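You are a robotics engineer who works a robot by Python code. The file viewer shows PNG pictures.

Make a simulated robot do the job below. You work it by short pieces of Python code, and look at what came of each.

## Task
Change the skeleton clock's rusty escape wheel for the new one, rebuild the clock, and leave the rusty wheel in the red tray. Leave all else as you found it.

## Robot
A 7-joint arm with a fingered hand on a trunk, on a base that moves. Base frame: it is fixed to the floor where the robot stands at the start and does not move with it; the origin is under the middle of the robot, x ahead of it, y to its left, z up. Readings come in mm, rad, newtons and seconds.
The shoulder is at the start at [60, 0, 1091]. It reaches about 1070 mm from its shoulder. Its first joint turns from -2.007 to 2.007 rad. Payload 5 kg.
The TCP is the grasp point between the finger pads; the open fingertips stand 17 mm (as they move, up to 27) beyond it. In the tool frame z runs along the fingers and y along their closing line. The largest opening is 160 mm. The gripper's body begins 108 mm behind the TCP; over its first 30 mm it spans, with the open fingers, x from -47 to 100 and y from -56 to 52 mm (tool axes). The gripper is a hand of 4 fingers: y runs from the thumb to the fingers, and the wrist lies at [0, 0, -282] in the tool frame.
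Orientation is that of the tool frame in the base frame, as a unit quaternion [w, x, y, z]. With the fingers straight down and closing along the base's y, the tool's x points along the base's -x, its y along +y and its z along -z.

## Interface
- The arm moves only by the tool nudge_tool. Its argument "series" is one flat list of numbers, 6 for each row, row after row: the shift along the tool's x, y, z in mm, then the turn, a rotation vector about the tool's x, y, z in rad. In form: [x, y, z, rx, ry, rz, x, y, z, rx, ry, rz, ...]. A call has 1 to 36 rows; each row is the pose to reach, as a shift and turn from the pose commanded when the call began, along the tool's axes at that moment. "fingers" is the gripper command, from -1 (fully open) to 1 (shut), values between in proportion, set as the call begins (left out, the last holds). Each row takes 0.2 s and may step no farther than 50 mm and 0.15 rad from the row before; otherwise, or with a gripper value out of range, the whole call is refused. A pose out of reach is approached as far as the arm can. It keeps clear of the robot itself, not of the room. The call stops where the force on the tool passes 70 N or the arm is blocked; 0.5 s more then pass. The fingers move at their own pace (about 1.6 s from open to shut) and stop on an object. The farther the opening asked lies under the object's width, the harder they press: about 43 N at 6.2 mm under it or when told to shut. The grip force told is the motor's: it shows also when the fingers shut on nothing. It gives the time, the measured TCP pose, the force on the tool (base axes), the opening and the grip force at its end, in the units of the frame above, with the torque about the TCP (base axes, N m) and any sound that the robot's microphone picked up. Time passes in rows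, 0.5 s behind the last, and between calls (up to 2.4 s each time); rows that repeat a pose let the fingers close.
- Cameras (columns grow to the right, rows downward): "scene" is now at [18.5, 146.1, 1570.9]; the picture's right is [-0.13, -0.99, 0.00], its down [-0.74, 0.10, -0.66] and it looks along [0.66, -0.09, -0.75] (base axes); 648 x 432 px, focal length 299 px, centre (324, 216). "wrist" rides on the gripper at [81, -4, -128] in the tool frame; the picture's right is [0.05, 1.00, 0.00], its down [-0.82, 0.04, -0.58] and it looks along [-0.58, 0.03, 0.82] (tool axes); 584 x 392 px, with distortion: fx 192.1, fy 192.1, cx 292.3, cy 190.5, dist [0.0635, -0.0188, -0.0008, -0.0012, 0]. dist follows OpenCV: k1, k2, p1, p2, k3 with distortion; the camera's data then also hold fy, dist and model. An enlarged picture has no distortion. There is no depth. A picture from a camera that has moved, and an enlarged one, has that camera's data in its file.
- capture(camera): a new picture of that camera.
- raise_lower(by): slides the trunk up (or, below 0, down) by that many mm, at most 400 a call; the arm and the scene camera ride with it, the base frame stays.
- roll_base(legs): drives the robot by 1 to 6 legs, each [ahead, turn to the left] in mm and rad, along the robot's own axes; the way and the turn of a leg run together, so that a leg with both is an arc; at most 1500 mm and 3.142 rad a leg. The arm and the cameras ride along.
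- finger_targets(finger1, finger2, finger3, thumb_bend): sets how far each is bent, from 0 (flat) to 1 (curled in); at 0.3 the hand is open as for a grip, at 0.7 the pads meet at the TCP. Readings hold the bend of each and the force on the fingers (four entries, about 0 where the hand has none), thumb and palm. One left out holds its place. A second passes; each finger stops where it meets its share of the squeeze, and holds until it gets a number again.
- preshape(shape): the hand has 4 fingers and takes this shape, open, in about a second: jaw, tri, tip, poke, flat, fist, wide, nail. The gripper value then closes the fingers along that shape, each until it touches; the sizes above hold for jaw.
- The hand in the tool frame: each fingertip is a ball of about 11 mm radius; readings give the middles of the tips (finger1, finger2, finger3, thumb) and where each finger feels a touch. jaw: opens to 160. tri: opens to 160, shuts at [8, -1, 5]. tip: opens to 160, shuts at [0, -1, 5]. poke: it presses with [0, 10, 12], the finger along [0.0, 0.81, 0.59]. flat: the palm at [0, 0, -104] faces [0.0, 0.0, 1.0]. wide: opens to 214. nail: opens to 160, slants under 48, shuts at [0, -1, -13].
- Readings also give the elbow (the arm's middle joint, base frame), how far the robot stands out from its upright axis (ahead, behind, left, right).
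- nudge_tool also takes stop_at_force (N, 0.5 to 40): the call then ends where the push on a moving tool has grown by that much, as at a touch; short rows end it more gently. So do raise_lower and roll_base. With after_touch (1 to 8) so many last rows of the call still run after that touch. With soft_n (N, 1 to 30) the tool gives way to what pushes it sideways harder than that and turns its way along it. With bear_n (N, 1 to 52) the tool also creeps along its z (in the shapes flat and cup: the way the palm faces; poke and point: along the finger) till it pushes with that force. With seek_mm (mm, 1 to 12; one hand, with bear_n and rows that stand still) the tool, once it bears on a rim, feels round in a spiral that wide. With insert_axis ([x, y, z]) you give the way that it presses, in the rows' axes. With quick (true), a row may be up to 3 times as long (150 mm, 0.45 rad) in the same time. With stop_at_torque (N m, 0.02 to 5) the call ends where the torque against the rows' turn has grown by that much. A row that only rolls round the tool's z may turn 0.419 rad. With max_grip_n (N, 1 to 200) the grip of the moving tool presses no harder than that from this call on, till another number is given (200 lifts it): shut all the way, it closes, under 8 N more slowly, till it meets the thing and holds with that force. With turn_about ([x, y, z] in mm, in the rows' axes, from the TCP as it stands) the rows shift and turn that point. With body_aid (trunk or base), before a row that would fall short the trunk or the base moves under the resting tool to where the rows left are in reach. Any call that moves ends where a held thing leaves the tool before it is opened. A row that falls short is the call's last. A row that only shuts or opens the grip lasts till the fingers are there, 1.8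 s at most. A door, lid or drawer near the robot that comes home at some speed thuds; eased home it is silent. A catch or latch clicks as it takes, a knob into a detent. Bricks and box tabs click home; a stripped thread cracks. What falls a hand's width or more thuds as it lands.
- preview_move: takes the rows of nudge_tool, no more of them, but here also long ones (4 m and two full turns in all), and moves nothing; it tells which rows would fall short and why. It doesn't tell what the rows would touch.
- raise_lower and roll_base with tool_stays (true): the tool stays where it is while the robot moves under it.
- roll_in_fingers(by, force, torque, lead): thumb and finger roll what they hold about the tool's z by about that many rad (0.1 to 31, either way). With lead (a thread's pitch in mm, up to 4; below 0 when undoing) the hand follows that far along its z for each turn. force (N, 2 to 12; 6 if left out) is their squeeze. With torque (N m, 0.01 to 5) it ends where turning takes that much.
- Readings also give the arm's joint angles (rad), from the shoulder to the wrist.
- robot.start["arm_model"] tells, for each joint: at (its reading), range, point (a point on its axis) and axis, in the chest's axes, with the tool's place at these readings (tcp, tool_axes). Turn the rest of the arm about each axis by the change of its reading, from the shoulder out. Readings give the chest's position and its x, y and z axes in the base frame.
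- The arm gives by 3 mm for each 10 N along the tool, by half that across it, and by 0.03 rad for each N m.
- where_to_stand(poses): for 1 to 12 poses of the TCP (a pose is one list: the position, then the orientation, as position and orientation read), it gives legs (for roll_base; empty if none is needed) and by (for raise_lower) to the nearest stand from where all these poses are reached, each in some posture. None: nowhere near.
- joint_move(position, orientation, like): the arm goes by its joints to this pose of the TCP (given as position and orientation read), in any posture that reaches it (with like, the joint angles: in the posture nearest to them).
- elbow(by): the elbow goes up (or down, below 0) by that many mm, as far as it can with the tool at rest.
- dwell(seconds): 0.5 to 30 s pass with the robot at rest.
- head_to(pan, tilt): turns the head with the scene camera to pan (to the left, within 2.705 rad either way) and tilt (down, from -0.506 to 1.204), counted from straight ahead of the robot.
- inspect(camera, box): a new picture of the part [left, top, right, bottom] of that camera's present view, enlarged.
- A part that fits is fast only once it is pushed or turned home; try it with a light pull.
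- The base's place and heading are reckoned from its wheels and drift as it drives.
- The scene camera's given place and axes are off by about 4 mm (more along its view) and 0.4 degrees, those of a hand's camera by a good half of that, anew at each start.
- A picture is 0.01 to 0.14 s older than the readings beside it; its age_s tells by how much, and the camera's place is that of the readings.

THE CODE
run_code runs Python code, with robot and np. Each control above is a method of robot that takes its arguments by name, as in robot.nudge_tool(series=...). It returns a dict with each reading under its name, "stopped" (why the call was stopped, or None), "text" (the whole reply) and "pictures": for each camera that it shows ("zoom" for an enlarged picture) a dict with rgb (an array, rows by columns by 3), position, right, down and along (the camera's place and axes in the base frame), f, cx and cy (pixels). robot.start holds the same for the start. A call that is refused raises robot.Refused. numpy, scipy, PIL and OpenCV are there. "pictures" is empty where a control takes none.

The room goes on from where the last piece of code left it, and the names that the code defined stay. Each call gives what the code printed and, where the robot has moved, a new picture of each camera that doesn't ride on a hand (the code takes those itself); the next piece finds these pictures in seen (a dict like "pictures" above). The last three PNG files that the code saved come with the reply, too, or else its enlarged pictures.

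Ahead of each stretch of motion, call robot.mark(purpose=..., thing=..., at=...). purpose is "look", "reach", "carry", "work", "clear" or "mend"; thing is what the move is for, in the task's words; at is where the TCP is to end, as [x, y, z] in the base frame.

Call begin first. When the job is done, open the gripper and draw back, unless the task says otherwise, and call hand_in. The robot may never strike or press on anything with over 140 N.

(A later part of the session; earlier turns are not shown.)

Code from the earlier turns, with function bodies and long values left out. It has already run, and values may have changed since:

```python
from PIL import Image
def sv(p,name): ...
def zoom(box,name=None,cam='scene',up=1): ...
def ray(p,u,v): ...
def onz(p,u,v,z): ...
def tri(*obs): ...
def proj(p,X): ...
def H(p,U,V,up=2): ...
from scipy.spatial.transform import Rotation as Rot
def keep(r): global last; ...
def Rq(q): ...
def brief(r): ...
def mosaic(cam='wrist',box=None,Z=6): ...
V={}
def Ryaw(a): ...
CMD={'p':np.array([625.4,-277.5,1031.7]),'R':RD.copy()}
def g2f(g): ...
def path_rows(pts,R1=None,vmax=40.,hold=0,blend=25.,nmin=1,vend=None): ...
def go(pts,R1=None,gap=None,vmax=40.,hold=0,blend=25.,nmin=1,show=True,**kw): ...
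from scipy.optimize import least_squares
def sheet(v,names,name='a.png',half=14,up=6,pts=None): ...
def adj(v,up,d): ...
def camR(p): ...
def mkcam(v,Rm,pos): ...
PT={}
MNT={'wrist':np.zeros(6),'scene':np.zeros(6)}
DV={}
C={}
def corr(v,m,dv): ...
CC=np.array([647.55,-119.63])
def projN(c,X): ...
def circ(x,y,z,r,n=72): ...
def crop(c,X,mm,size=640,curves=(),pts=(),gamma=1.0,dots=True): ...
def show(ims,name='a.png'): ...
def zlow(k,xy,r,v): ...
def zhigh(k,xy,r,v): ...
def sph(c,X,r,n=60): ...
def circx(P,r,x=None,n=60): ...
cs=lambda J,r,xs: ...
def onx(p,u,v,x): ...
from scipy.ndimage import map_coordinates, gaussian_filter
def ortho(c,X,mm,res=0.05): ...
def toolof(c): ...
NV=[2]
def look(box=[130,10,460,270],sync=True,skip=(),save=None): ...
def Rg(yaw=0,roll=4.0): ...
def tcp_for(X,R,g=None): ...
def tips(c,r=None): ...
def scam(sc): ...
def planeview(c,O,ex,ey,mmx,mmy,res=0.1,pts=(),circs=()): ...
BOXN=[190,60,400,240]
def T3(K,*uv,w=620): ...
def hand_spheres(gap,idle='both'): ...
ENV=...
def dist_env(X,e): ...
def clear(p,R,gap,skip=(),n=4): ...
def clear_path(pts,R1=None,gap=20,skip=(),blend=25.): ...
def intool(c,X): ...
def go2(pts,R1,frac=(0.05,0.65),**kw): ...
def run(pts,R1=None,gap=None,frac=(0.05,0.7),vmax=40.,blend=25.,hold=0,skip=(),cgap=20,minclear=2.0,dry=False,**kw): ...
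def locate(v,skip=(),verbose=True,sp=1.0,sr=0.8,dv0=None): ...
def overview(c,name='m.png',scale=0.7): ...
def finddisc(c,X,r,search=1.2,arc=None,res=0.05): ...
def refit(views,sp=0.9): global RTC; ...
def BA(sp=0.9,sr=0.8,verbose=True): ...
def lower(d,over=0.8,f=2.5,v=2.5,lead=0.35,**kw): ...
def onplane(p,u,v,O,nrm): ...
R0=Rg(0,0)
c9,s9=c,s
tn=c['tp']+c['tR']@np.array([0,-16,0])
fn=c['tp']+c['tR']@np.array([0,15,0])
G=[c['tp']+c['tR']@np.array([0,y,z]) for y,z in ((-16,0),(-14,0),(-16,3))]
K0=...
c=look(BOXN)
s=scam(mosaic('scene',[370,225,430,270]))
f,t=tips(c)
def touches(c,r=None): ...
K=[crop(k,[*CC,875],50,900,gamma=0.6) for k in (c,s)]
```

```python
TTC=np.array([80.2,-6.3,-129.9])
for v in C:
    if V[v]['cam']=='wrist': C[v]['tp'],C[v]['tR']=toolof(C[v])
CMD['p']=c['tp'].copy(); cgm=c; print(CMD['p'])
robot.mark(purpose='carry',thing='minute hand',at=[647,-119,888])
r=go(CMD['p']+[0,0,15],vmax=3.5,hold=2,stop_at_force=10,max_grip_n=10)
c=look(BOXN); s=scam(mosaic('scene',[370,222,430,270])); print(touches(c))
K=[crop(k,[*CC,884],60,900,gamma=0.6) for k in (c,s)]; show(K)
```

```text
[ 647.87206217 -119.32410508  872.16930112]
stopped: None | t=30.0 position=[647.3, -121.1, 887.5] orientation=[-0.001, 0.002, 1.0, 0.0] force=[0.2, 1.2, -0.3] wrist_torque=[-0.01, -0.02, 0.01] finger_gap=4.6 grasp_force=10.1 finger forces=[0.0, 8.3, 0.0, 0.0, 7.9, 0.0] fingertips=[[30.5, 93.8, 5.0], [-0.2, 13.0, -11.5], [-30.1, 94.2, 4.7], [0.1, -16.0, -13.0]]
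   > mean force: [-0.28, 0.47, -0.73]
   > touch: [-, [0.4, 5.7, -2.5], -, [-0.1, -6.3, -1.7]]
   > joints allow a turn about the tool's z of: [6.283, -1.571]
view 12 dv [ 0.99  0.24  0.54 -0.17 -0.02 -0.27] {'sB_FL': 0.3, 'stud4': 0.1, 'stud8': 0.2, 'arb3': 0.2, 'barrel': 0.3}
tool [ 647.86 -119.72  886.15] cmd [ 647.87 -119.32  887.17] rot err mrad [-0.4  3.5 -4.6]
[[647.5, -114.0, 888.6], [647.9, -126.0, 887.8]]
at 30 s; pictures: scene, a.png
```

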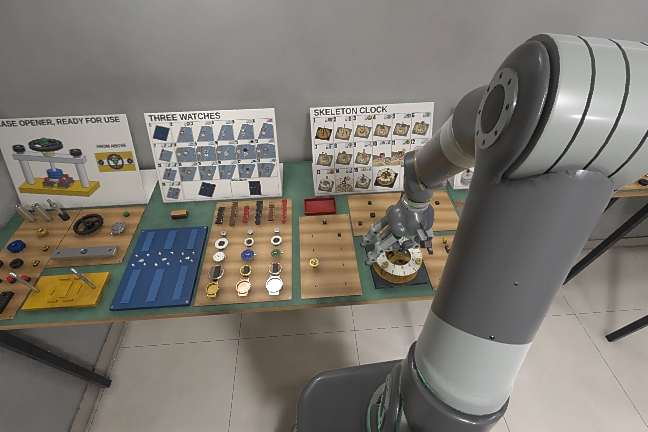

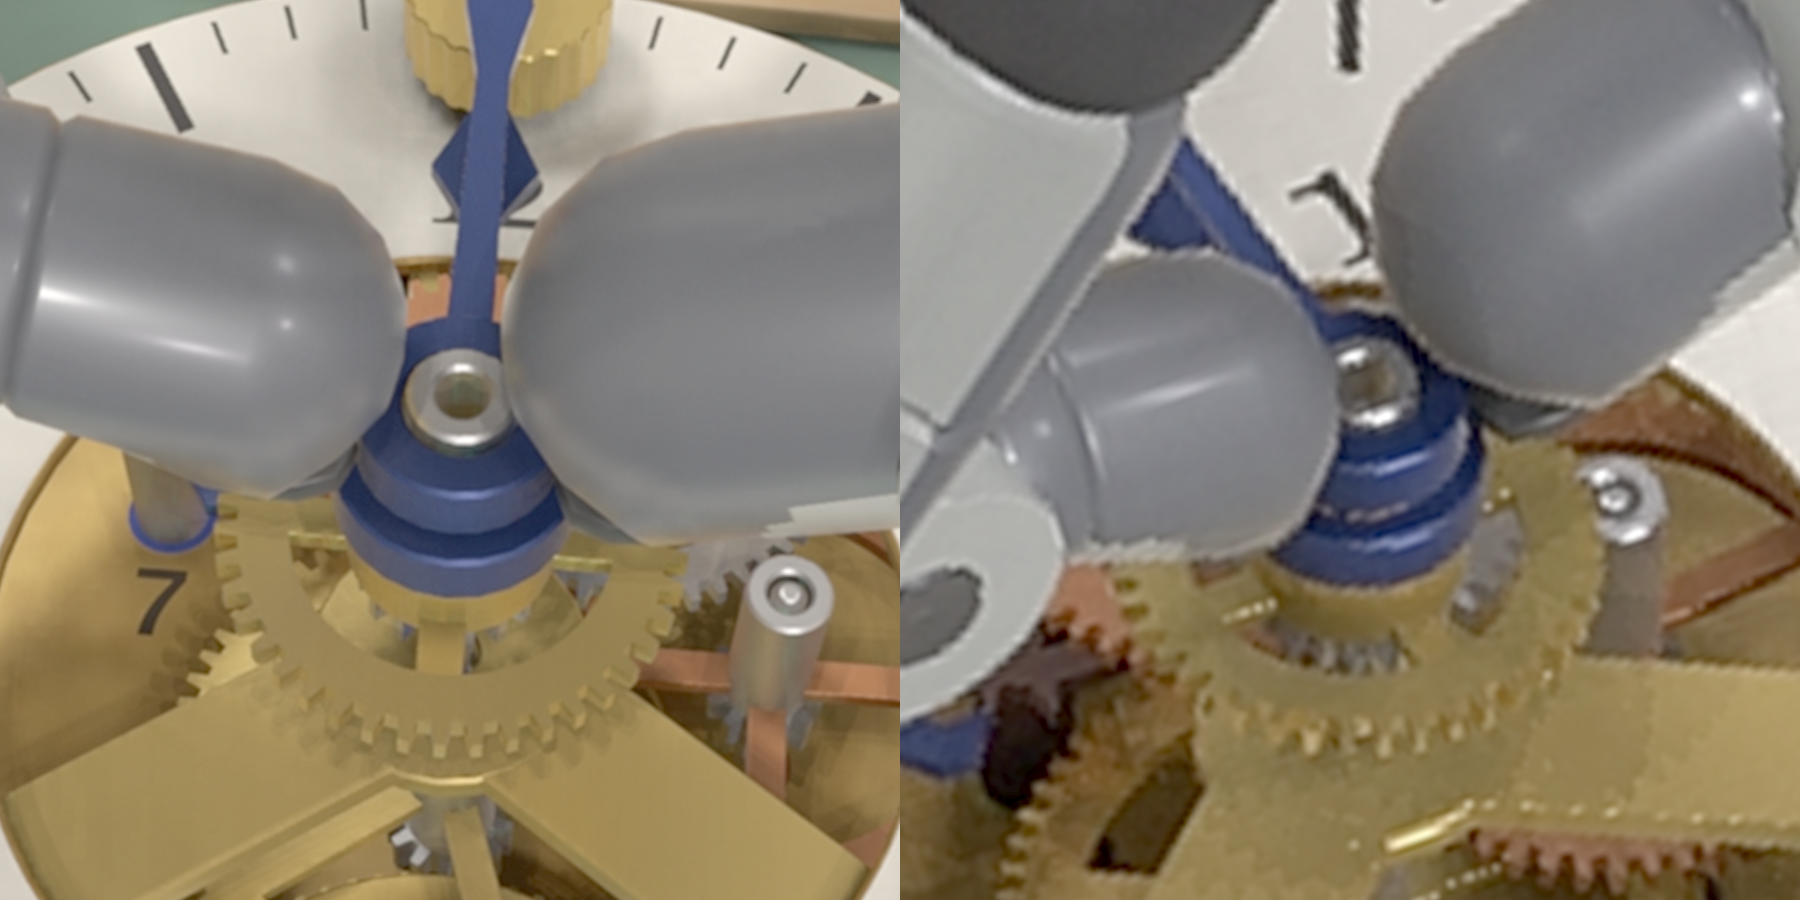

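```python
robot.mark(purpose='carry',thing='hands with hour wheel and cannon pinion',at=[647,-119,912])
r=go(CMD['p']+[-0.1,0.2,26],vmax=8,hold=1,stop_at_force=6)
c=look([170,30,420,250]); s=scam(mosaic('scene',[365,215,435,275])); print(touches(c))
cs1,ss1=c,s
K=[crop(k,[*CC,895],90,950,gamma=0.6) for k in (c,s)]; show(K)
```

```text
stopped: None | t=31.6 position=[646.5, -122.2, 914.3] orientation=[-0.001, 0.002, 1.0, 0.0] force=[-0.1, 0.3, -0.6] wrist_torque=[0.01, 0.03, 0.01] finger_gap=4.5 grasp_force=10.2 finger forces=[0.0, 8.3, 0.0, 0.1, 8.4, 0.0] fingertips=[[30.5, 93.8, 5.0], [-0.2, 13.0, -11.5], [-30.1, 94.2, 4.7], [0.1, -16.0, -13.0]]
   > touch: [-, [-0.5, 5.5, -2.9], -, [0.0, -6.5, -1.8]]
   > joints allow a turn about the tool's z of: [6.283, -1.047]
view 13 dv [-0.41  0.23  0.48 -0.55  0.02 -1.29] {'sC_BR': 0.1, 'pinN1': 0.2, 'pinR2': 0.7, 'hourpeg': 0.3, 'stud4': 0.4, 'stud8': 0.2, 'arb3': 0.2, 'barrel': 0.2}
tool [ 647.49 -119.98  912.66] cmd [ 647.76 -119.52  912.15] rot err mrad [-1.   2.5 -4.3]
[[648.0, -114.5, 915.6], [647.5, -126.5, 914.5]]
at 32 s; pictures: scene, a.png
```

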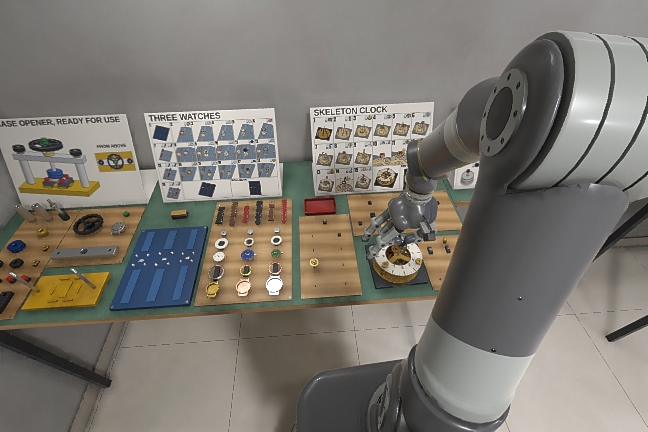

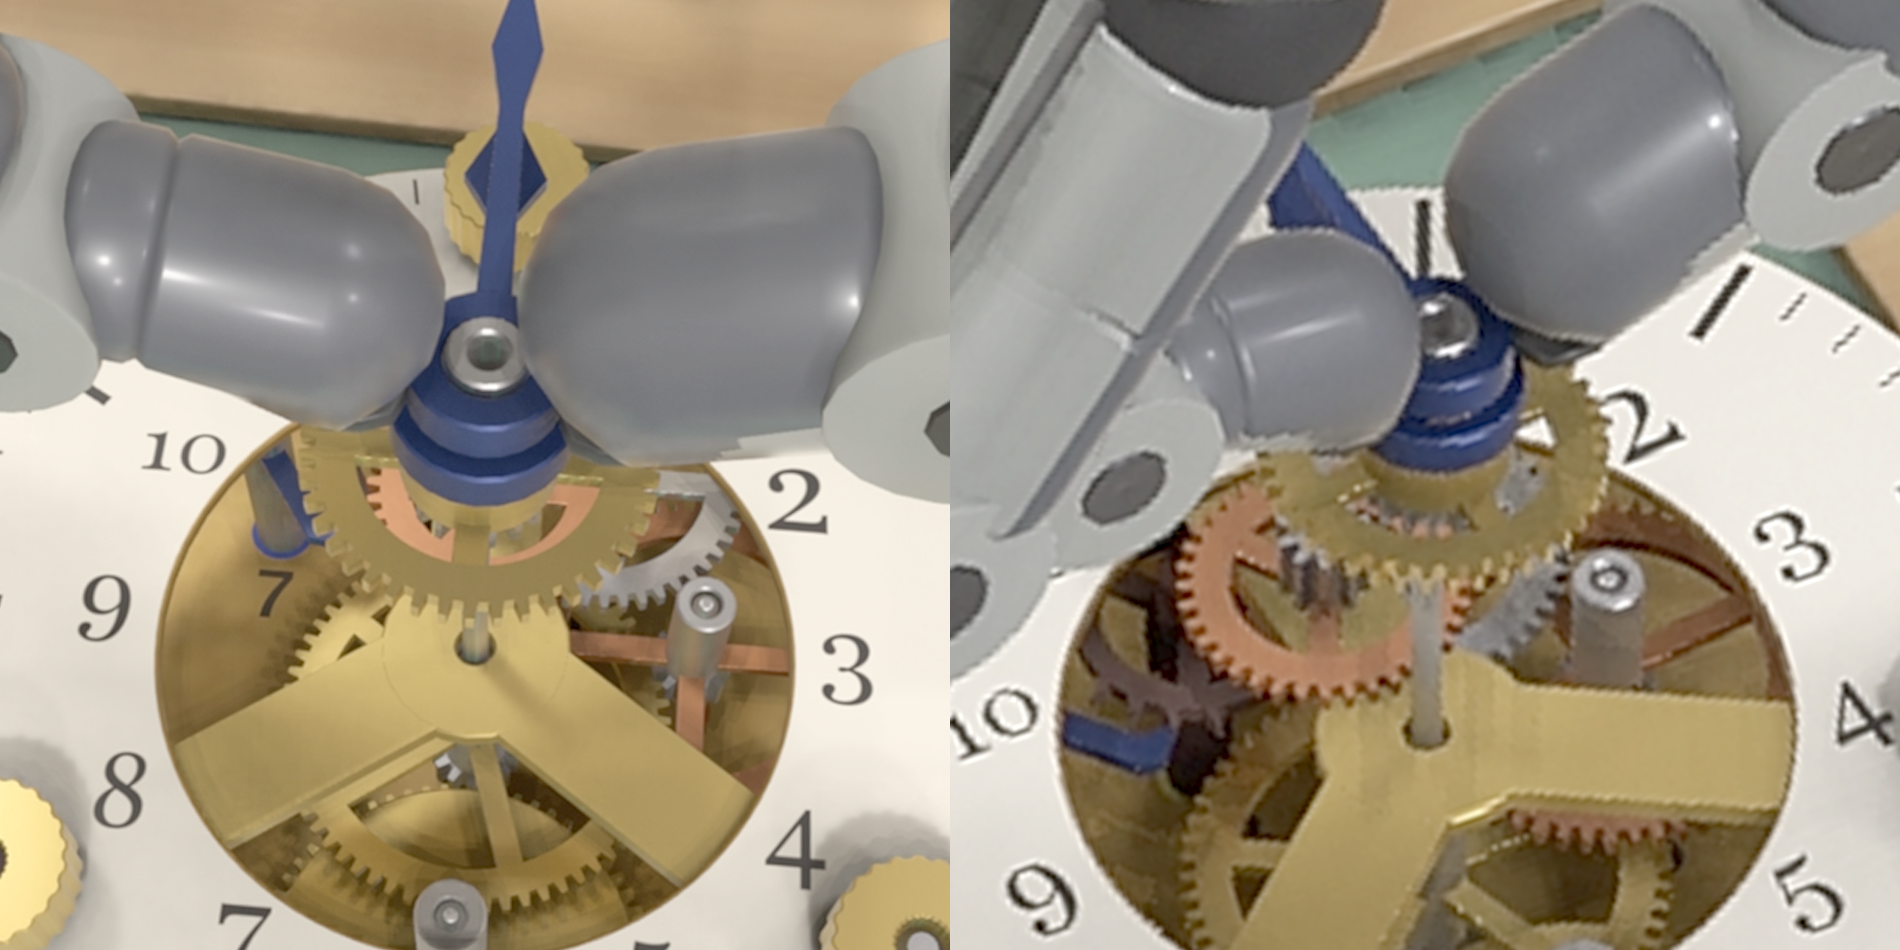

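```python
def axcirc(P,a,r,n=72):
    a=np.array(a,float)/np.linalg.norm(a); e1=np.cross([0,1.,0],a); e1/=np.linalg.norm(e1); e2=np.cross(a,e1); t=np.linspace(0,2*np.pi,n+1)
    return np.array(P)+r*(np.outer(np.cos(t),e1)+np.outer(np.sin(t),e2))
def edgefit(views,model,x0,search=(1.0,0.6,0.35,0.25),prior=None,verbose=True):
    """model(x)-> list of (points Nx3, normals Nx3 or None); x fitted to the strongest edges along the curves' picture normals"""
    x=np.array(x0,float); x00=x.copy(); Fs=[gaussian_filter(np.sqrt(c['rgb'].astype(np.float32)+8),(0.8,0.8,0)) for c in views]
    for sr in search:
        T=[]
        for vi,(c,F) in enumerate(zip(views,Fs)):
            for ci,cu in enumerate(model(x,c)):
                if len(cu)<3: continue
                q=projN(c,cu); tg=np.gradient(q,axis=0); nr=np.c_[tg[:,1],-tg[:,0]]; nr/=np.linalg.norm(nr,axis=1)[:,None]+1e-9
                px=sr*c['f']/((cu.mean(0)-c['position'])@c['along']); px=max(px,1.5); ss=np.arange(-px,px+.01,0.2)
                U=q[:,None,:]+ss[None,:,None]*nr[:,None,:]-.5
                val=np.stack([map_coordinates(F[...,k],[U[...,1],U[...,0]],order=1,mode='nearest') for k in range(3)],-1)
                g=gaussian_filter(np.linalg.norm(np.gradient(val,axis=1),axis=2)/0.2,(0,2)); j=g.argmax(1); gm=g.max(1)
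                ok=(j>0)&(j<len(ss)-1)&(gm>0.25)
                T.append((vi,ci,q+ss[j][:,None]*nr,nr,ok))
        def res(x):
            out=[]; M=[model(x,c) for c in views]
            for vi,ci,q,nr,ok in T: out.append((((projN(views[vi],M[vi][ci])-q)*nr).sum(1)*ok)/0.8)
            if prior is not None: out.append((x-x00)/np.array(prior))
            return np.concatenate(out)
        s=least_squares(res,x,loss='cauchy',f_scale=1.0); x=s.x
    if verbose: print('edgefit',x.round(3),'inliers',int((np.abs(s.fun)<1.5).sum()-(s.fun==0).sum()),'of',len(s.fun))
    return x
def arc(P,a,r,c,half=180,n=60,far=False):
    """circle about axis a through P; only the part within +-half degrees of the side facing the camera"""
    a=np.array(a,float)/np.linalg.norm(a); d=c['position']-P; e1=d-a*(d@a); e1/=np.linalg.norm(e1); e1=-e1 if far else e1; e2=np.cross(a,e1); t=np.radians(np.linspace(-half,half,n))
    return np.array(P)+r*(np.outer(np.cos(t),e1)+np.outer(np.sin(t),e2))
def axis_of(x): 
    a=np.array([x[3],x[4],1.]); return a/np.linalg.norm(a)
# stack model, origin at the cannon's top (877.6 when seated)
def stack_model(x,c):
    P=np.array(x[:3]); a=axis_of(x)
    return [arc(P,a,x[5],c),arc(P+a*x[6],a,8.2,c,60),arc(P+a*x[7],a,x[8],c,50),arc(P+a*x[9],a,7.0,c,50)]
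C['s9']=s9
x=edgefit([c9,s9,C[10]],lambda x,c:stack_model(np.r_[CC,x[0],0,0,x[1:]],c),[877.6,1.8,-12,-17.5,11.5,-6],prior=[.5,.3,1,1,1,1]); SM=x.copy()
xs=np.r_[CC,x[0],0,0,x[1:]]
show([crop(k,[*CC,868],44,640,stack_model(xs,k),gamma=0.6) for k in (c9,s9,C[10])])
```

```text
edgefit [877.713   2.095 -12.583 -17.256  11.568  -5.89 ] inliers 663 of 726
at 32 s; pictures: a.png
```

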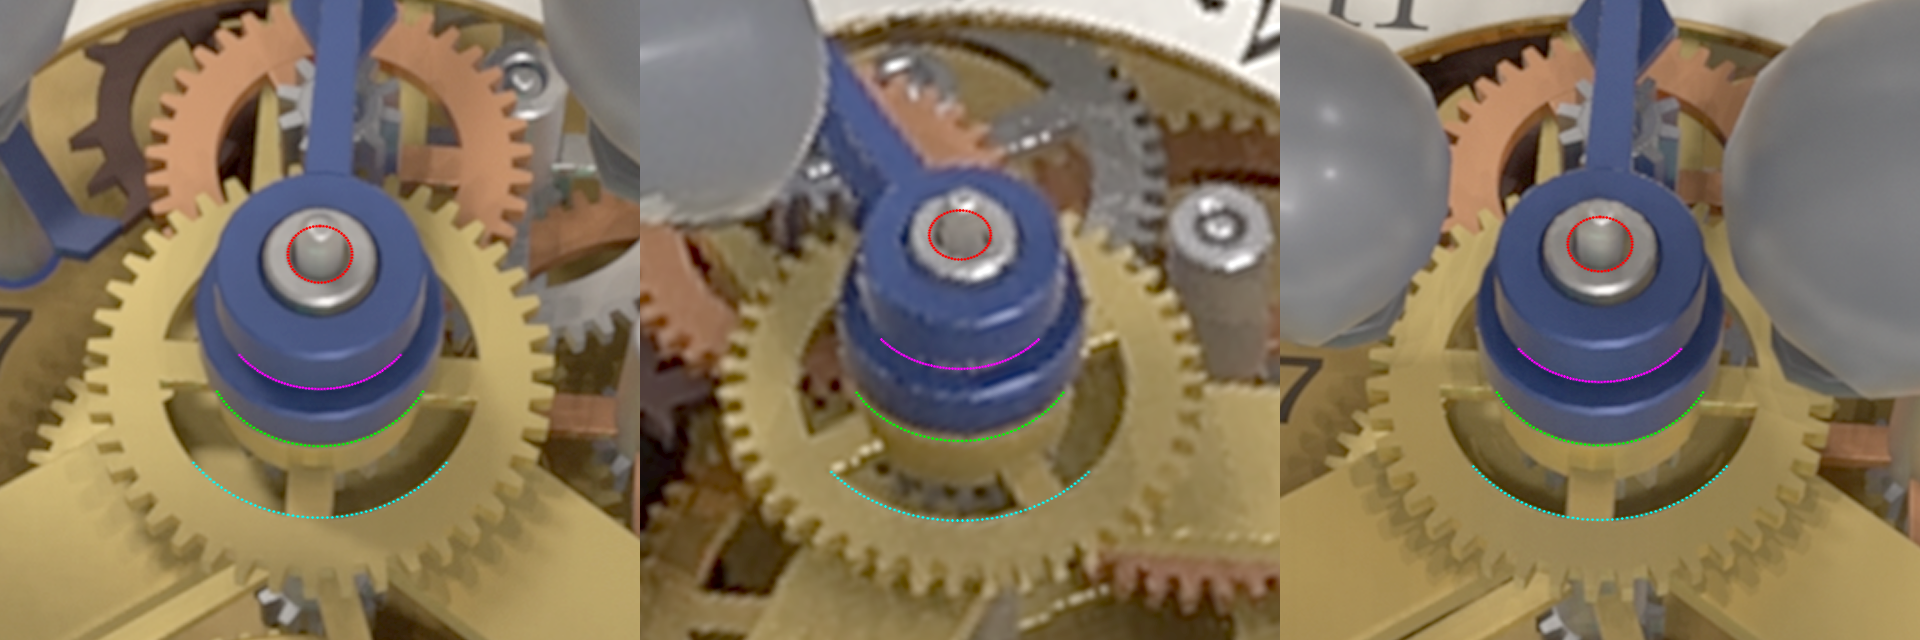

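```python
def slook(box,verbose=False):
    v='s%d'%NV[0]; NV[0]+=1; V[v]=mosaic('scene',box); c=locate(v,verbose=verbose,sp=0.5,sr=0.25); return c
ss1=slook([355,215,455,290],True)
def held_fit(model,x0,views,prior=(2,2,2,.1,.1),search=(1.4,0.8,0.4,0.25)):
    return edgefit(views,model,x0,search=search,prior=prior)
smod=lambda x,c:stack_model(np.r_[x,SM[1:]],c)
X0=cs1['tp']+cs1['tR']@intool(cgm,[*CC,877.7]); print(X0)
x=held_fit(smod,np.r_[X0+[0,-0.4,-0.5],0,0],[cs1,ss1])
show([crop(k,x[:3]-[0,0,10],44,800,smod(x,k),gamma=0.6) for k in (cs1,ss1)])
kk=crop(ss1,[*CC,853],30,700,[circ(*CC,853.6,1.9),circ(*CC,853.6,10)],gamma=0.6); k2=crop(cs1,[*CC,853],30,700,[circ(*CC,853.6,1.9),circ(*CC,853.6,10)],gamma=0.6); show([k2,kk],'b.png')
```

```text
view s14 dv [-0.06  0.14  0.05 -0.01 -0.    0.01] {'sA_FL': 0.1, 'pinN1': 0.2, 'minpeg': 0.4, 'hourpeg': 0.2, 'stud4': 0.2, 'stud8': 0.3, 'arb3': 0.2}
[ 647.16729871 -120.28203727  918.19481056]
edgefit [ 6.46882e+02 -1.20779e+02  9.18212e+02  3.00000e-03 -3.50000e-02] inliers 353 of 485
at 32 s; pictures: a.png, b.png
```

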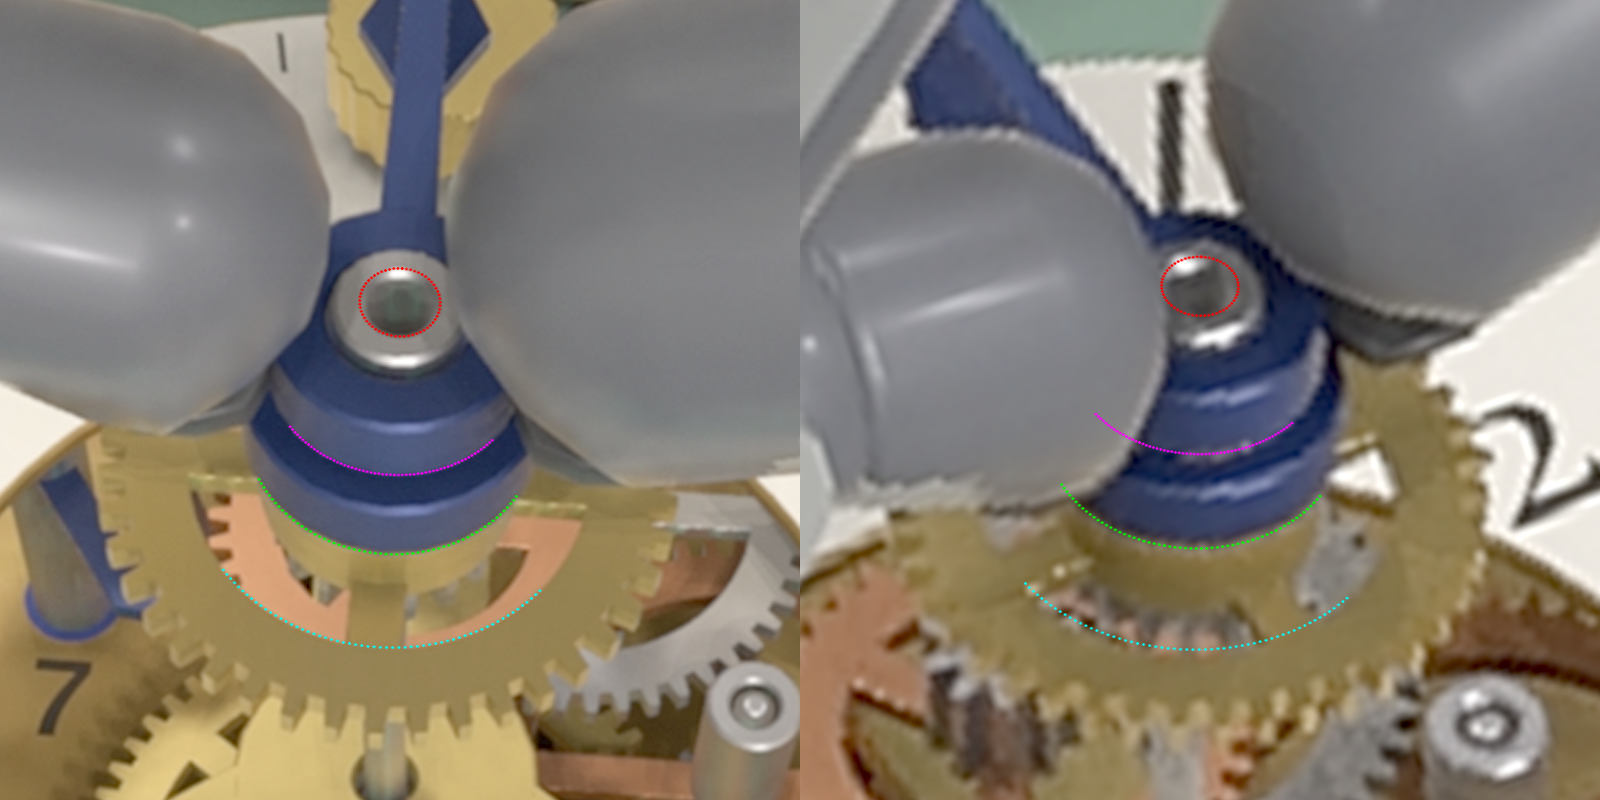

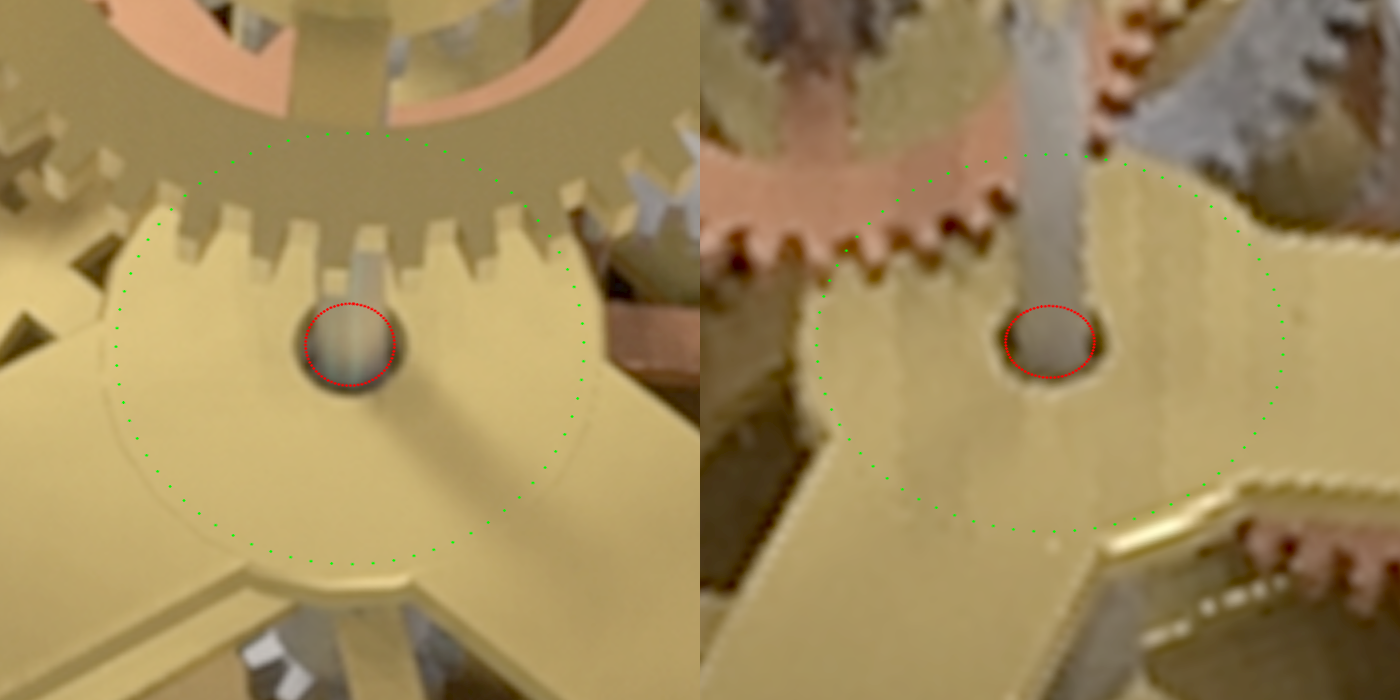

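```python
STK=dict(top=intool(cs1,x[:3]),ax=cs1['tR'].T@axis_of(x)); STK['bot']=STK['top']-STK['ax']*24.1; print(STK)
V['f']=mosaic('wrist',[40,130,540,330],Z=3); cf=mkcam('f',*corr('f',MNT['wrist'],DV[13])); cf['tp'],cf['tR']=toolof(cf)
Image.fromarray(cf['rgb']).save('a.png')
```

```text
{'top': array([ 0.62332841, -0.81186066, -5.54528499]), 'ax': array([-5.03028713e-04, -3.64408307e-02, -9.99335686e-01]), 'bot': array([ 0.6354514 ,  0.06636336, 18.53870504])}
at 32 s; pictures: a.png
```

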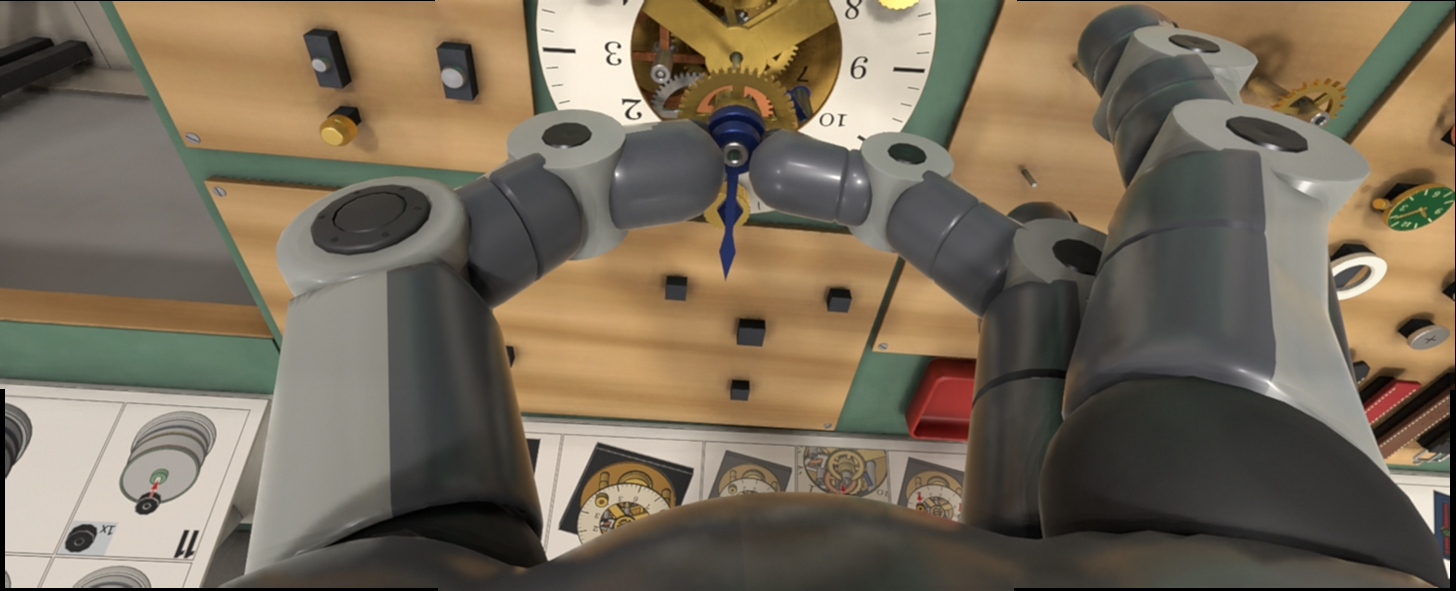

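```python
def jt(c,u,v,x): return intool(c,onplane(c,u,v,c['tp']+c['tR']@np.array([x,0,0.]),c['tR'][:,0])).round(1)
for nm,a in dict(tIP=(566,135,15.5),tMCP=(371,219,20),tMCPedge=(277,255,18),fDIP=(906,154,10.8),fPIP=(1078,255,13),iDIP=(1193,42,41),iPIP=(1266,133,43)).items(): print(nm,jt(cf,*a))
SHAPE=['nail']
def hand_spheres(gap,idle='both'):
    S=[]
    def chain(P,Rr,nm):
        for (a,b,ra,rb) in zip(P[:-1],P[1:],Rr[:-1],Rr[1:]):
            for t in np.linspace(0,1,5): S.append((np.array(a)*(1-t)+np.array(b)*t,ra*(1-t)+rb*t,nm))
    if SHAPE[0]=='nail':
        yf=gap/2+10.5; yt=-gap/2-13.5
        chain([(0,yf,-11.5),(0,yf+24,-19),(0,58+gap*0.25,-54),(0,40,-104)],[11,13,17,20],'finger')
        chain([(0,yt,-13.5),(2,yt-23,-25),(3,-63-gap*0.25,-57),(0,-35,-110)],[13.5,16,23,26],'thumb')
    else:
        yf=gap/2+10; yt=-gap/2-13
        chain([(0,yf,6),(0,yf+20,-9),(0,55+gap*0.1,-50),(0,40,-104)],[11.5,13,17,20],'finger')
        chain([(0,yt,4),(2,yt-9,-19),(3,-57-gap*0.1,-55),(0,-35,-110)],[13,16,24,26],'thumb'); S.append((np.array([0,yt-2,13.]),6.5,'thumb'))
    for sx in (30,-30):
        chain([(sx,94,5),(sx,92,-19),(sx,72,-58),(sx,40,-104)],[11.5,13,17,20],'idle')
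        chain([(sx,125,-15),(sx,108,-30),(sx,80,-62),(sx,40,-104)],[11.5,13,17,20],'idle')
    S.append((np.array([84,-4,-136.]),32,'cam')); S.append((np.array([0,0,-150.]),60,'palm'))
    return S
ENV['stack']=('cyl',*CC,2,850,881); BZ=803.0
tg=tcp_for([*PT['pinR4'][:2],BZ],R0,STK['bot']); print(tg,clear(tg,R0,20,('pinR4',)))
robot.mark(purpose='carry',thing='hands with hour wheel and cannon pinion',at=tg.round().tolist())
r=run([[*tg[:2],913],tg+[0,0,16]],R0,blend=40,vmax=30,skip=('pinR4','stack'),cgap=5,hold=1)
c=look([130,10,460,270]); s=slook([310,235,385,300],True)
x=held_fit(smod,np.r_[c['tp']+c['tR']@STK['top'],(c['tR']@STK['ax'])[:2]],[c,s]); bot=x[:3]-axis_of(x)*24.1; print('bottom',bot.round(2),'pin',PT['pinR4'].round(2))
show([crop(k,x[:3]-[0,0,16],60,900,smod(x,k),[bot,PT['pinR4']],gamma=0.6) for k in (c,s)])
```

```text
tIP [ 15.5 -37.8 -23.4]
tMCP [ 20.  -59.7 -58.8]
tMCPedge [ 18.  -70.7 -65.6]
fDIP [ 10.8  38.3 -17.4]
fPIP [ 13.   60.2 -52.9]
iDIP [ 41.   90.3 -18.1]
iPIP [ 43.   71.7 -59.7]
[603.42735895  37.09271885 821.53870504] [(('idle', 'newwheel'), np.float64(4.9)), (('idle', 'watches'), np.float64(10.1)), (('thumb', 'nut8'), np.float64(13.0)), (('idle', 'pinL4'), np.float64(13.5))]
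12 rows; clearance [(('idle', 'newwheel'), 7.4), (('idle', 'pinL4'), 19.2), (('idle', 'watches'), 22.9), (('thumb', 'nut8'), 24.1)]
stopped: None | t=34.4 position=[602.9, 37.1, 839.5] orientation=[-0.002, -0.001, 1.0, 0.003] force=[0.5, 0.4, -0.6] wrist_torque=[0.01, 0.01, 0.04] finger_gap=4.5 grasp_force=10.1 finger forces=[0.0, 8.2, 0.0, 0.1, 8.2, 0.0] fingertips=[[30.5, 93.8, 5.0], [-0.2, 13.0, -11.5], [-30.1, 94.2, 4.7], [0.1, -16.0, -13.0]]
   > touch: [-, [-0.6, 5.6, -3.1], -, [0.7, -6.8, -1.6]]
   > joints allow a turn about the tool's z of: [6.283, -2.094]
view 15 dv [ 0.2   0.18  0.43 -0.16 -0.47 -0.07] {'sC_FR': 0.3, 'pinR2': 0.2, 'pinR3': 0.5, 'pinL2': 0.2, 'pinL4': 0.4}
tool [603.82  37.85 837.44] cmd [603.43  37.09 837.54] rot err mrad [5.3 1.3 3.9]
view s16 dv [-0.    0.17 -0.11  0.03  0.01  0.03] {'sC_FL': 0.2, 'pinL1': 0.2, 'pinL2': 0.1, 'stud8': 0.1, 'stud12': 0.2}
edgefit [ 6.03973e+02  3.70460e+01  8.41820e+02  2.20000e-02 -4.50000e-02] inliers 459 of 485
bottom [603.44  38.13 817.75] pin [602.79  37.16 814.52]
at 34 s; pictures: scene, a.png
```

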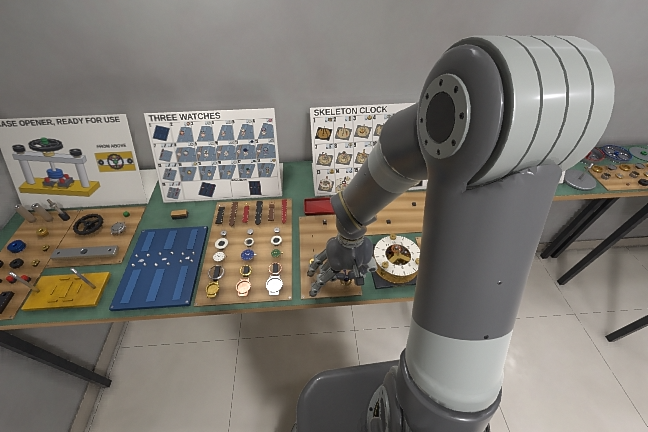

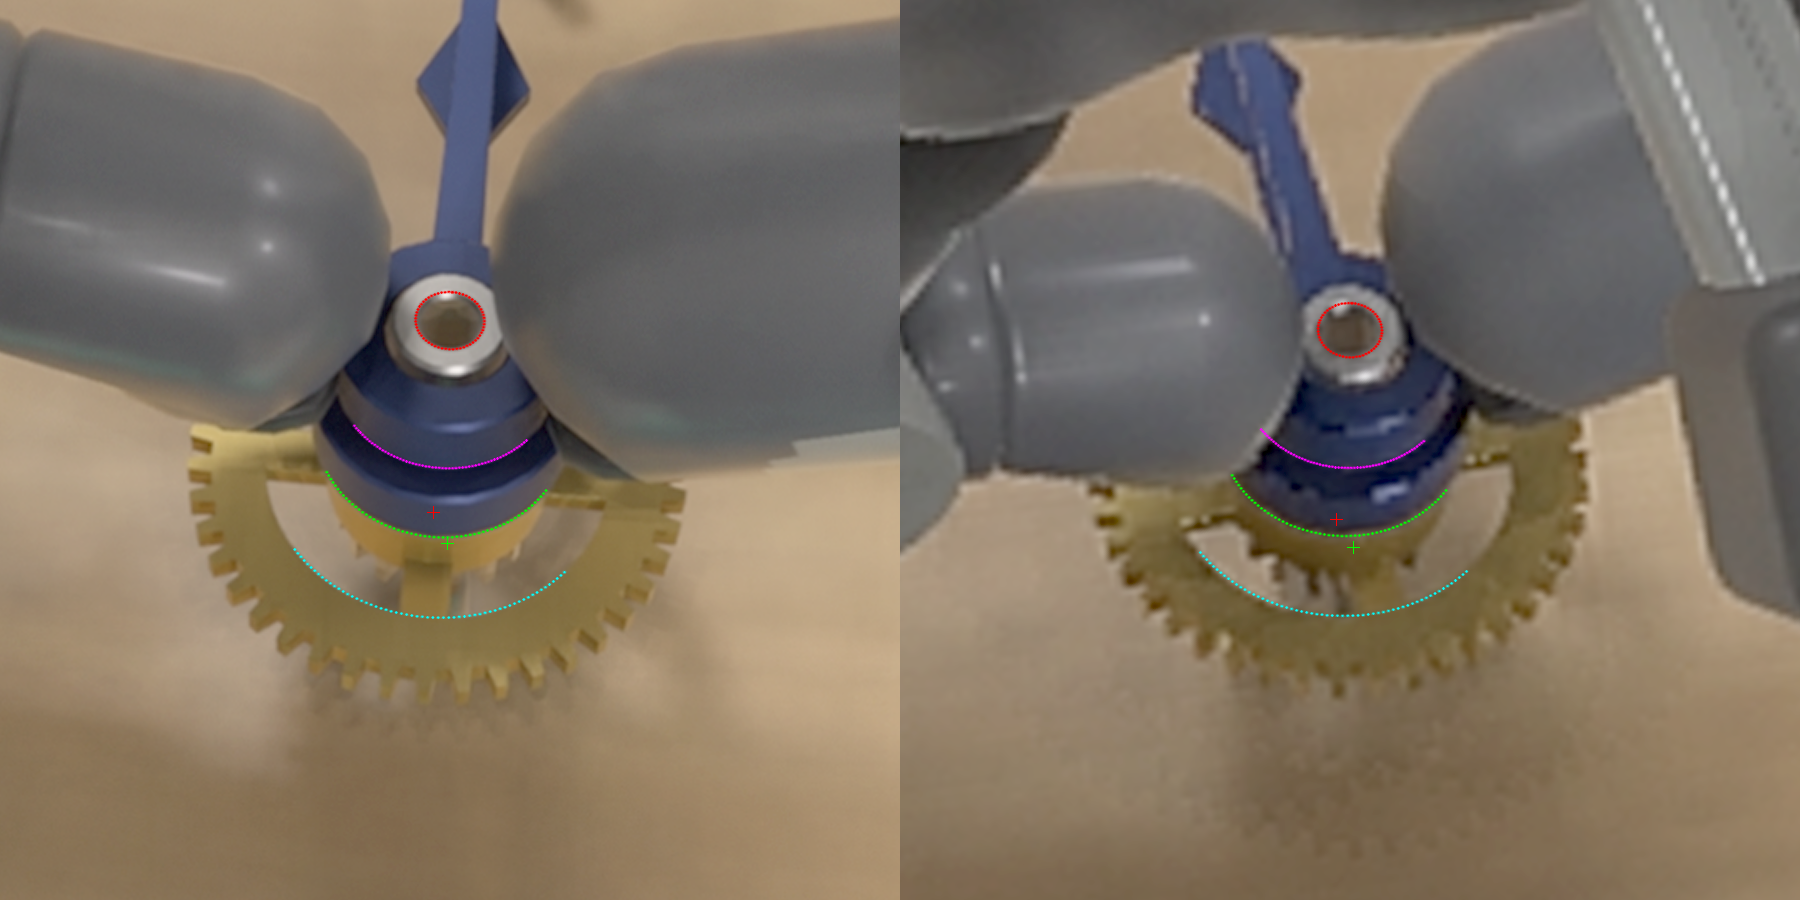

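```python
x0=np.r_[c['tp']+c['tR']@STK['top'],(c['tR']@STK['ax'])[:2]]; print(x0.round(3))
for views in ([c],[s],[c,s]):
    x=held_fit(smod,x0,views,prior=(2,2,0.02,.1,.1)); bot=x[:3]-axis_of(x)*24.1; print('bottom',bot.round(2),(bot-PT['pinR4']).round(2))
x1=held_fit(smod,np.r_[cs1['tp']+cs1['tR']@STK['top'],(cs1['tR']@STK['ax'])[:2]],[cs1],prior=(2,2,0.02,.1,.1)); print('before, wrist only',intool(cs1,x1[:3]-axis_of(x1)*24.1).round(2))
x=held_fit(smod,x0,[c],prior=(2,2,0.02,.1,.1)); bot=x[:3]-axis_of(x)*24.1; print('now',intool(c,bot).round(2))
```

```text
[ 6.03202e+02  3.70060e+01  8.42986e+02  2.00000e-03 -4.20000e-02]
edgefit [ 6.03281e+02  3.69820e+01  8.42984e+02  1.00000e-02 -4.60000e-02] inliers 238 of 245
bottom [603.03  38.08 818.91] [0.24 0.92 4.39]
edgefit [ 6.03340e+02  3.72770e+01  8.42986e+02  1.20000e-02 -4.70000e-02] inliers 225 of 245
bottom [603.06  38.4  818.91] [0.27 1.24 4.39]
edgefit [ 6.03285e+02  3.70010e+01  8.42976e+02  1.00000e-02 -4.60000e-02] inliers 449 of 485
bottom [603.04  38.1  818.9 ] [0.25 0.95 4.38]
edgefit [ 6.46886e+02 -1.20782e+02  9.18211e+02  3.00000e-03 -3.60000e-02] inliers 219 of 245
before, wrist only [ 0.64  0.07 18.54]
edgefit [ 6.03281e+02  3.69820e+01  8.42984e+02  1.00000e-02 -4.60000e-02] inliers 238 of 245
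now [ 0.76  0.14 18.54]
at 34 s; pictures: none, as the robot has not moved
```

```python
d=np.array([*PT['pinR4'][:2],BZ])-bot+[0,0.2,0]
r=lower(d,over=0.3,f=3,v=3,lead=0.2)
c=look([130,10,460,270]); s=slook([310,235,385,300])
x0=np.r_[c['tp']+c['tR']@STK['top'],(c['tR']@STK['ax'])[:2]]
x=held_fit(smod,x0,[c],prior=(2,2,0.02,.1,.1)); bot=x[:3]-axis_of(x)*24.1; print('bottom',bot.round(2),'pin',PT['pinR4'].round(2))
show([crop(k,x[:3]-[0,0,16],70,900,smod(x,k),[bot],gamma=0.6) for k in (c,s)])
```

```text
stopped: stopped in row 9: the force on the tool changed by as much as was asked; the commanded pose now lies on the row's line, as far along as the tool got | t=36.8 position=[603.0, 34.4, 824.2] orientation=[-0.001, -0.001, 1.0, 0.003] force=[-0.3, 0.3, 0.3] wrist_torque=[0.02, -0.03, 0.02] finger_gap=4.6 grasp_force=10.2 finger forces=[0.1, 8.9, 0.0, 0.0, 8.5, 0.0] fingertips=[[30.5, 93.8, 5.0], [-0.4, 13.0, -12.2], [-30.1, 94.2, 4.7], [0.1, -16.0, -13.0]]
   > touch: [-, [0.4, 5.6, -2.6], -, [-0.1, -7.5, -1.8]]
   > joints allow a turn about the tool's z of: [6.283, -2.094]
   > stopped in row 9: the force on the tool changed by as much as was asked; the commanded pose now lies on the row's line, as far along as the tool got
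view 17 dv [ 0.48  0.67 -0.48 -0.06 -0.04  0.76] {'sC_FR': 0.2, 'pinR2': 0.3, 'pinR3': 0.2, 'pinL2': 0.2, 'pinL4': 0.2}
tool [603.47  36.96 821.57] cmd [603.57  37.13 821.23] rot err mrad [3.6 0.7 3.2]
edgefit [ 6.02951e+02  3.61080e+01  8.27116e+02  6.00000e-03 -4.70000e-02] inliers 226 of 245
bottom [602.81  37.24 803.04] pin [602.79  37.16 814.52]
at 37 s; pictures: scene, a.png
```

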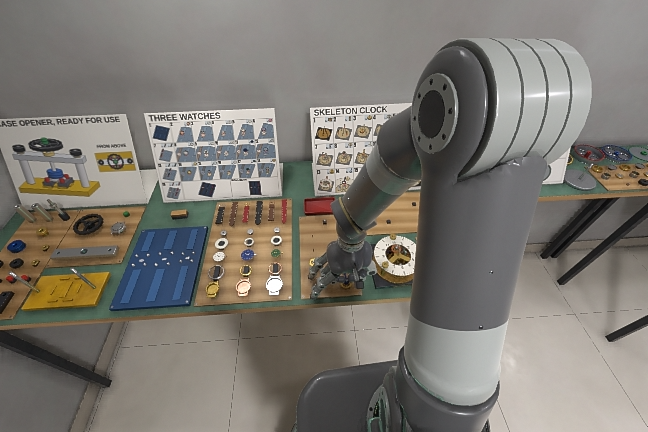

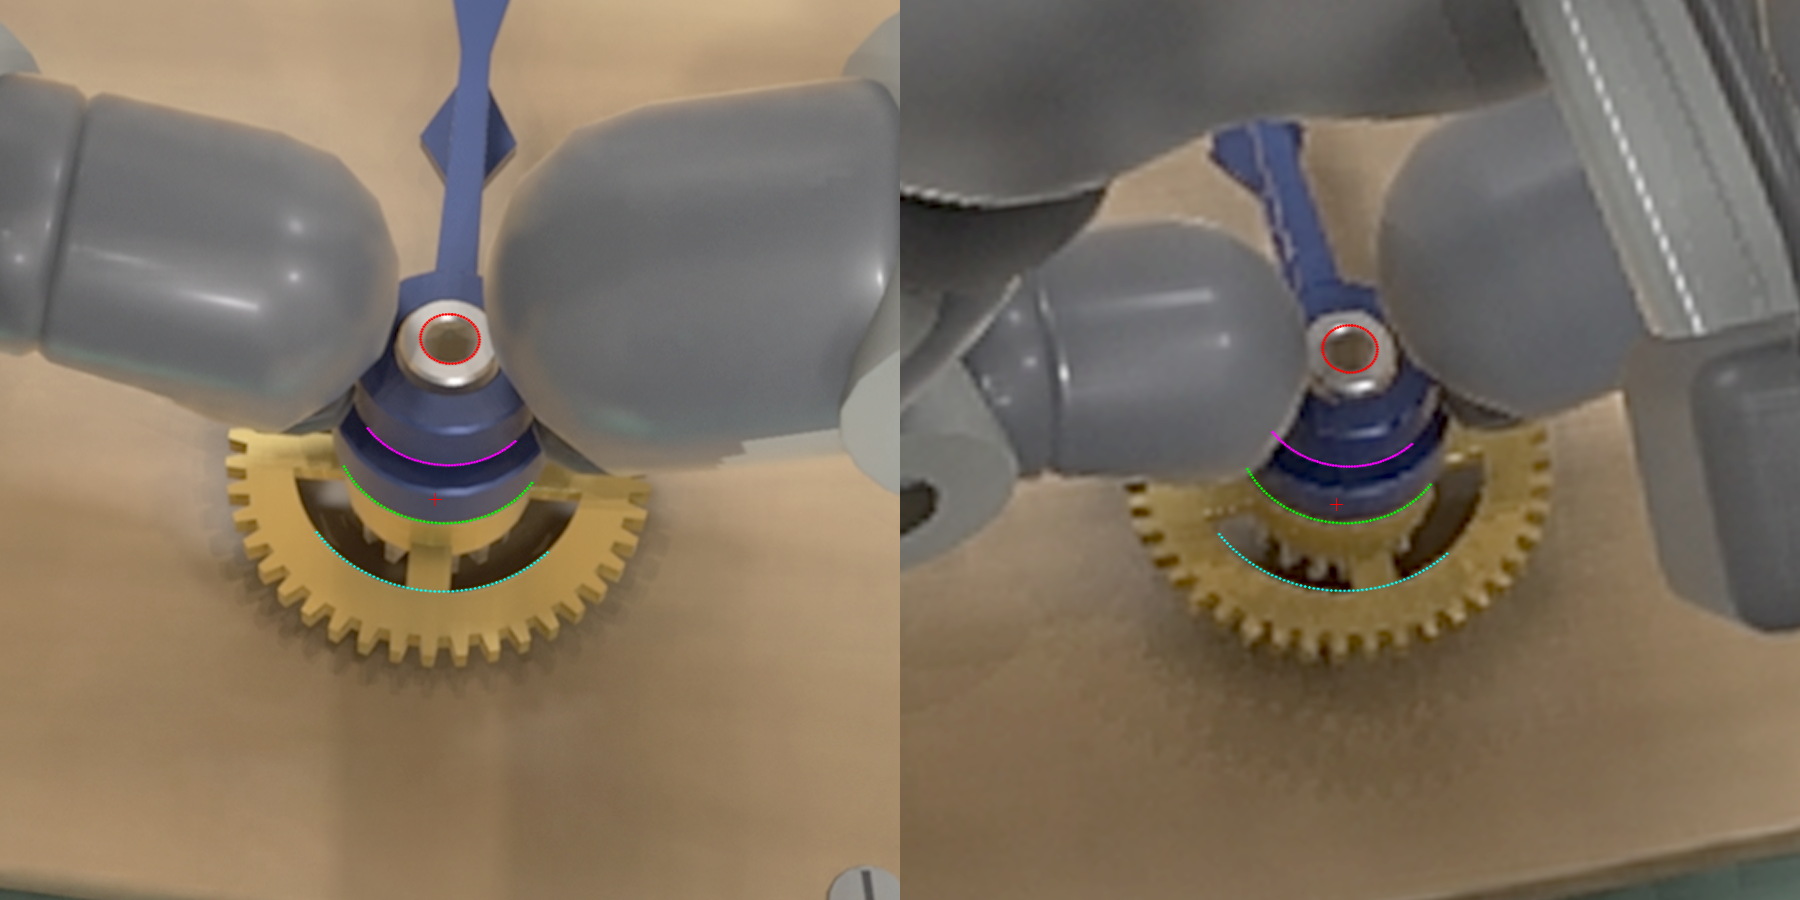

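```python
STK_GRIP=dict(tp=c['tp'].copy(),R=CMD['R'].copy())
ENV['parked']=('cyl',*PT['pinR4'][:2],17,802,828); ENV['blade']=('box',603,650,33,41,818,828)
robot.mark(purpose='clear',thing='hands with hour wheel and cannon pinion',at=[603,37,860])
def release(gap,up=(0,0,0,1.5,6,14),**kw):
    rows=[np.r_[CMD['R'].T@np.array([0,0,z]),0,0,0] for z in up]
    r=keep(robot.nudge_tool(series=[float(x) for x in np.ravel(rows)],fingers=g2f(gap),**kw)); CMD['p']=CMD['p']+[0,0,up[-1]]; brief(r); return r
def leave(pts,R1=None,gap=None,wait=2,purpose=None,frac=(0.3,0.85),vmax=40.,blend=30.,skip=(),cgap=20,minclear=2.0,hold=1,dry=False,**kw):
    """open, wait a moment, and go on along pts in the same call"""
    R1=CMD['R'] if R1 is None else R1; ang=np.linalg.norm(Rot.from_matrix(CMD['R'].T@R1).as_rotvec())
    rows,p1=go2(pts,R1,frac,vmax=vmax,blend=blend,nmin=int(np.ceil(1.27*ang/0.145/(frac[1]-frac[0]))) if ang>0.02 else 1)
    best={}; prev=np.zeros(6)
    for w_ in rows:
        for t in (0.33,0.67,1):
            w2=prev+(w_-prev)*t; p=CMD['p']+CMD['R']@w2[:3]; R=CMD['R']@Rot.from_rotvec(w2[3:]).as_matrix()
            for k,v in clear(p,R,cgap,skip): best[k]=min(best.get(k,1e9),float(v))
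        prev=w_
    best=sorted(best.items(),key=lambda t:t[1])[:5]; print(len(rows),'rows; clearance',best)
    if dry: return
    assert best[0][1]>=minclear,'too close'
    rows=np.vstack([np.zeros((wait,6)),rows]+[rows[-1:]]*hold)
    r=keep(robot.nudge_tool(series=[float(x) for x in rows.ravel()],fingers=g2f(gap),**kw)); CMD['p']=np.array(p1,float); CMD['R']=R1; brief(r); return r
R8=Rg(-65,0); NG=np.array([0.3,-0.6,0])
n8=tcp_for([*PT['stud8'][:2],855.8],R8,NG); print(clear(n8,R8,28,('nut8','dial')),clear(n8,R8,28,('nut8',)))
pts=[[*CMD['p'][:2],905],[*n8[:2],905],n8+[0,0,22]]
robot.mark(purpose='reach',thing='nut at 8',at=n8.round().tolist())
r=leave(pts,R8,gap=28,wait=2,frac=(0.3,0.9),skip=('pinR4','parked','blade'),cgap=28)
c=look(); s=slook([300,225,440,300])
x0=np.r_[PT['pinR4'][:2],827.1,0,0]; x=held_fit(smod,x0,[s],prior=(2,2,0.05,.1,.1))
show([crop(c,PT['stud8'],70,900,gamma=0.7),crop(s,x[:3]-[0,0,10],90,900,smod(x,s),gamma=0.7)])
```

```text
[(('idle', 'base'), np.float64(26.3)), (('idle', 'plate'), np.float64(27.5)), (('idle', 'nut12'), np.float64(38.3)), (('thumb', 'plate'), np.float64(38.8))] [(('thumb', 'dial'), np.float64(0.1)), (('finger', 'dial'), np.float64(0.6)), (('idle', 'dial'), np.float64(9.3)), (('idle', 'base'), np.float64(26.3))]
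17 rows; clearance [(('idle', 'newwheel'), 4.8), (('idle', 'watches'), 10.6), (('thumb', 'nut8'), 11.4), (('idle', 'pinL4'), 13.5), (('idle', 'dial'), 16.1)]
stopped: None | t=42.0 position=[615.9, -72.7, 879.5] orientation=[-0.004, 0.537, 0.844, 0.003] force=[-0.2, 0.4, -0.1] wrist_torque=[-0.01, -0.03, -0.02] finger_gap=27.3 grasp_force=0.1 finger forces=[0.0, 0.1, 0.0, 0.0, 0.0, 0.0] fingertips=[[30.0, 123.5, -12.5], [0.9, 23.8, -11.2], [-29.9, 123.2, -12.8], [0.2, -26.5, -12.7]]
   > joints allow a turn about the tool's z of: [5.934, -2.793]
view 19 dv [-0.74  0.55  0.3   0.33 -0.19 -0.52] {'sB_FL': 0.3, 'sC_FR': 0.5, 'pinN1': 0.4, 'pinR2': 0.4, 'pinR3': 0.3, 'hourpeg': 0.3, 'stud4': 0.1, 'stud8': 0.3, 'stud12': 0.4, 'arb3': 0.6, 'barrel': 0.5}
tool [615.95 -72.46 877.4 ] cmd [615.48 -71.63 877.8 ] rot err mrad [8.6 4.7 1.1]
edgefit [ 6.02738e+02  3.73140e+01  8.27100e+02 -3.00000e-03  0.00000e+00] inliers 222 of 245
at 42 s; pictures: scene, a.png
```

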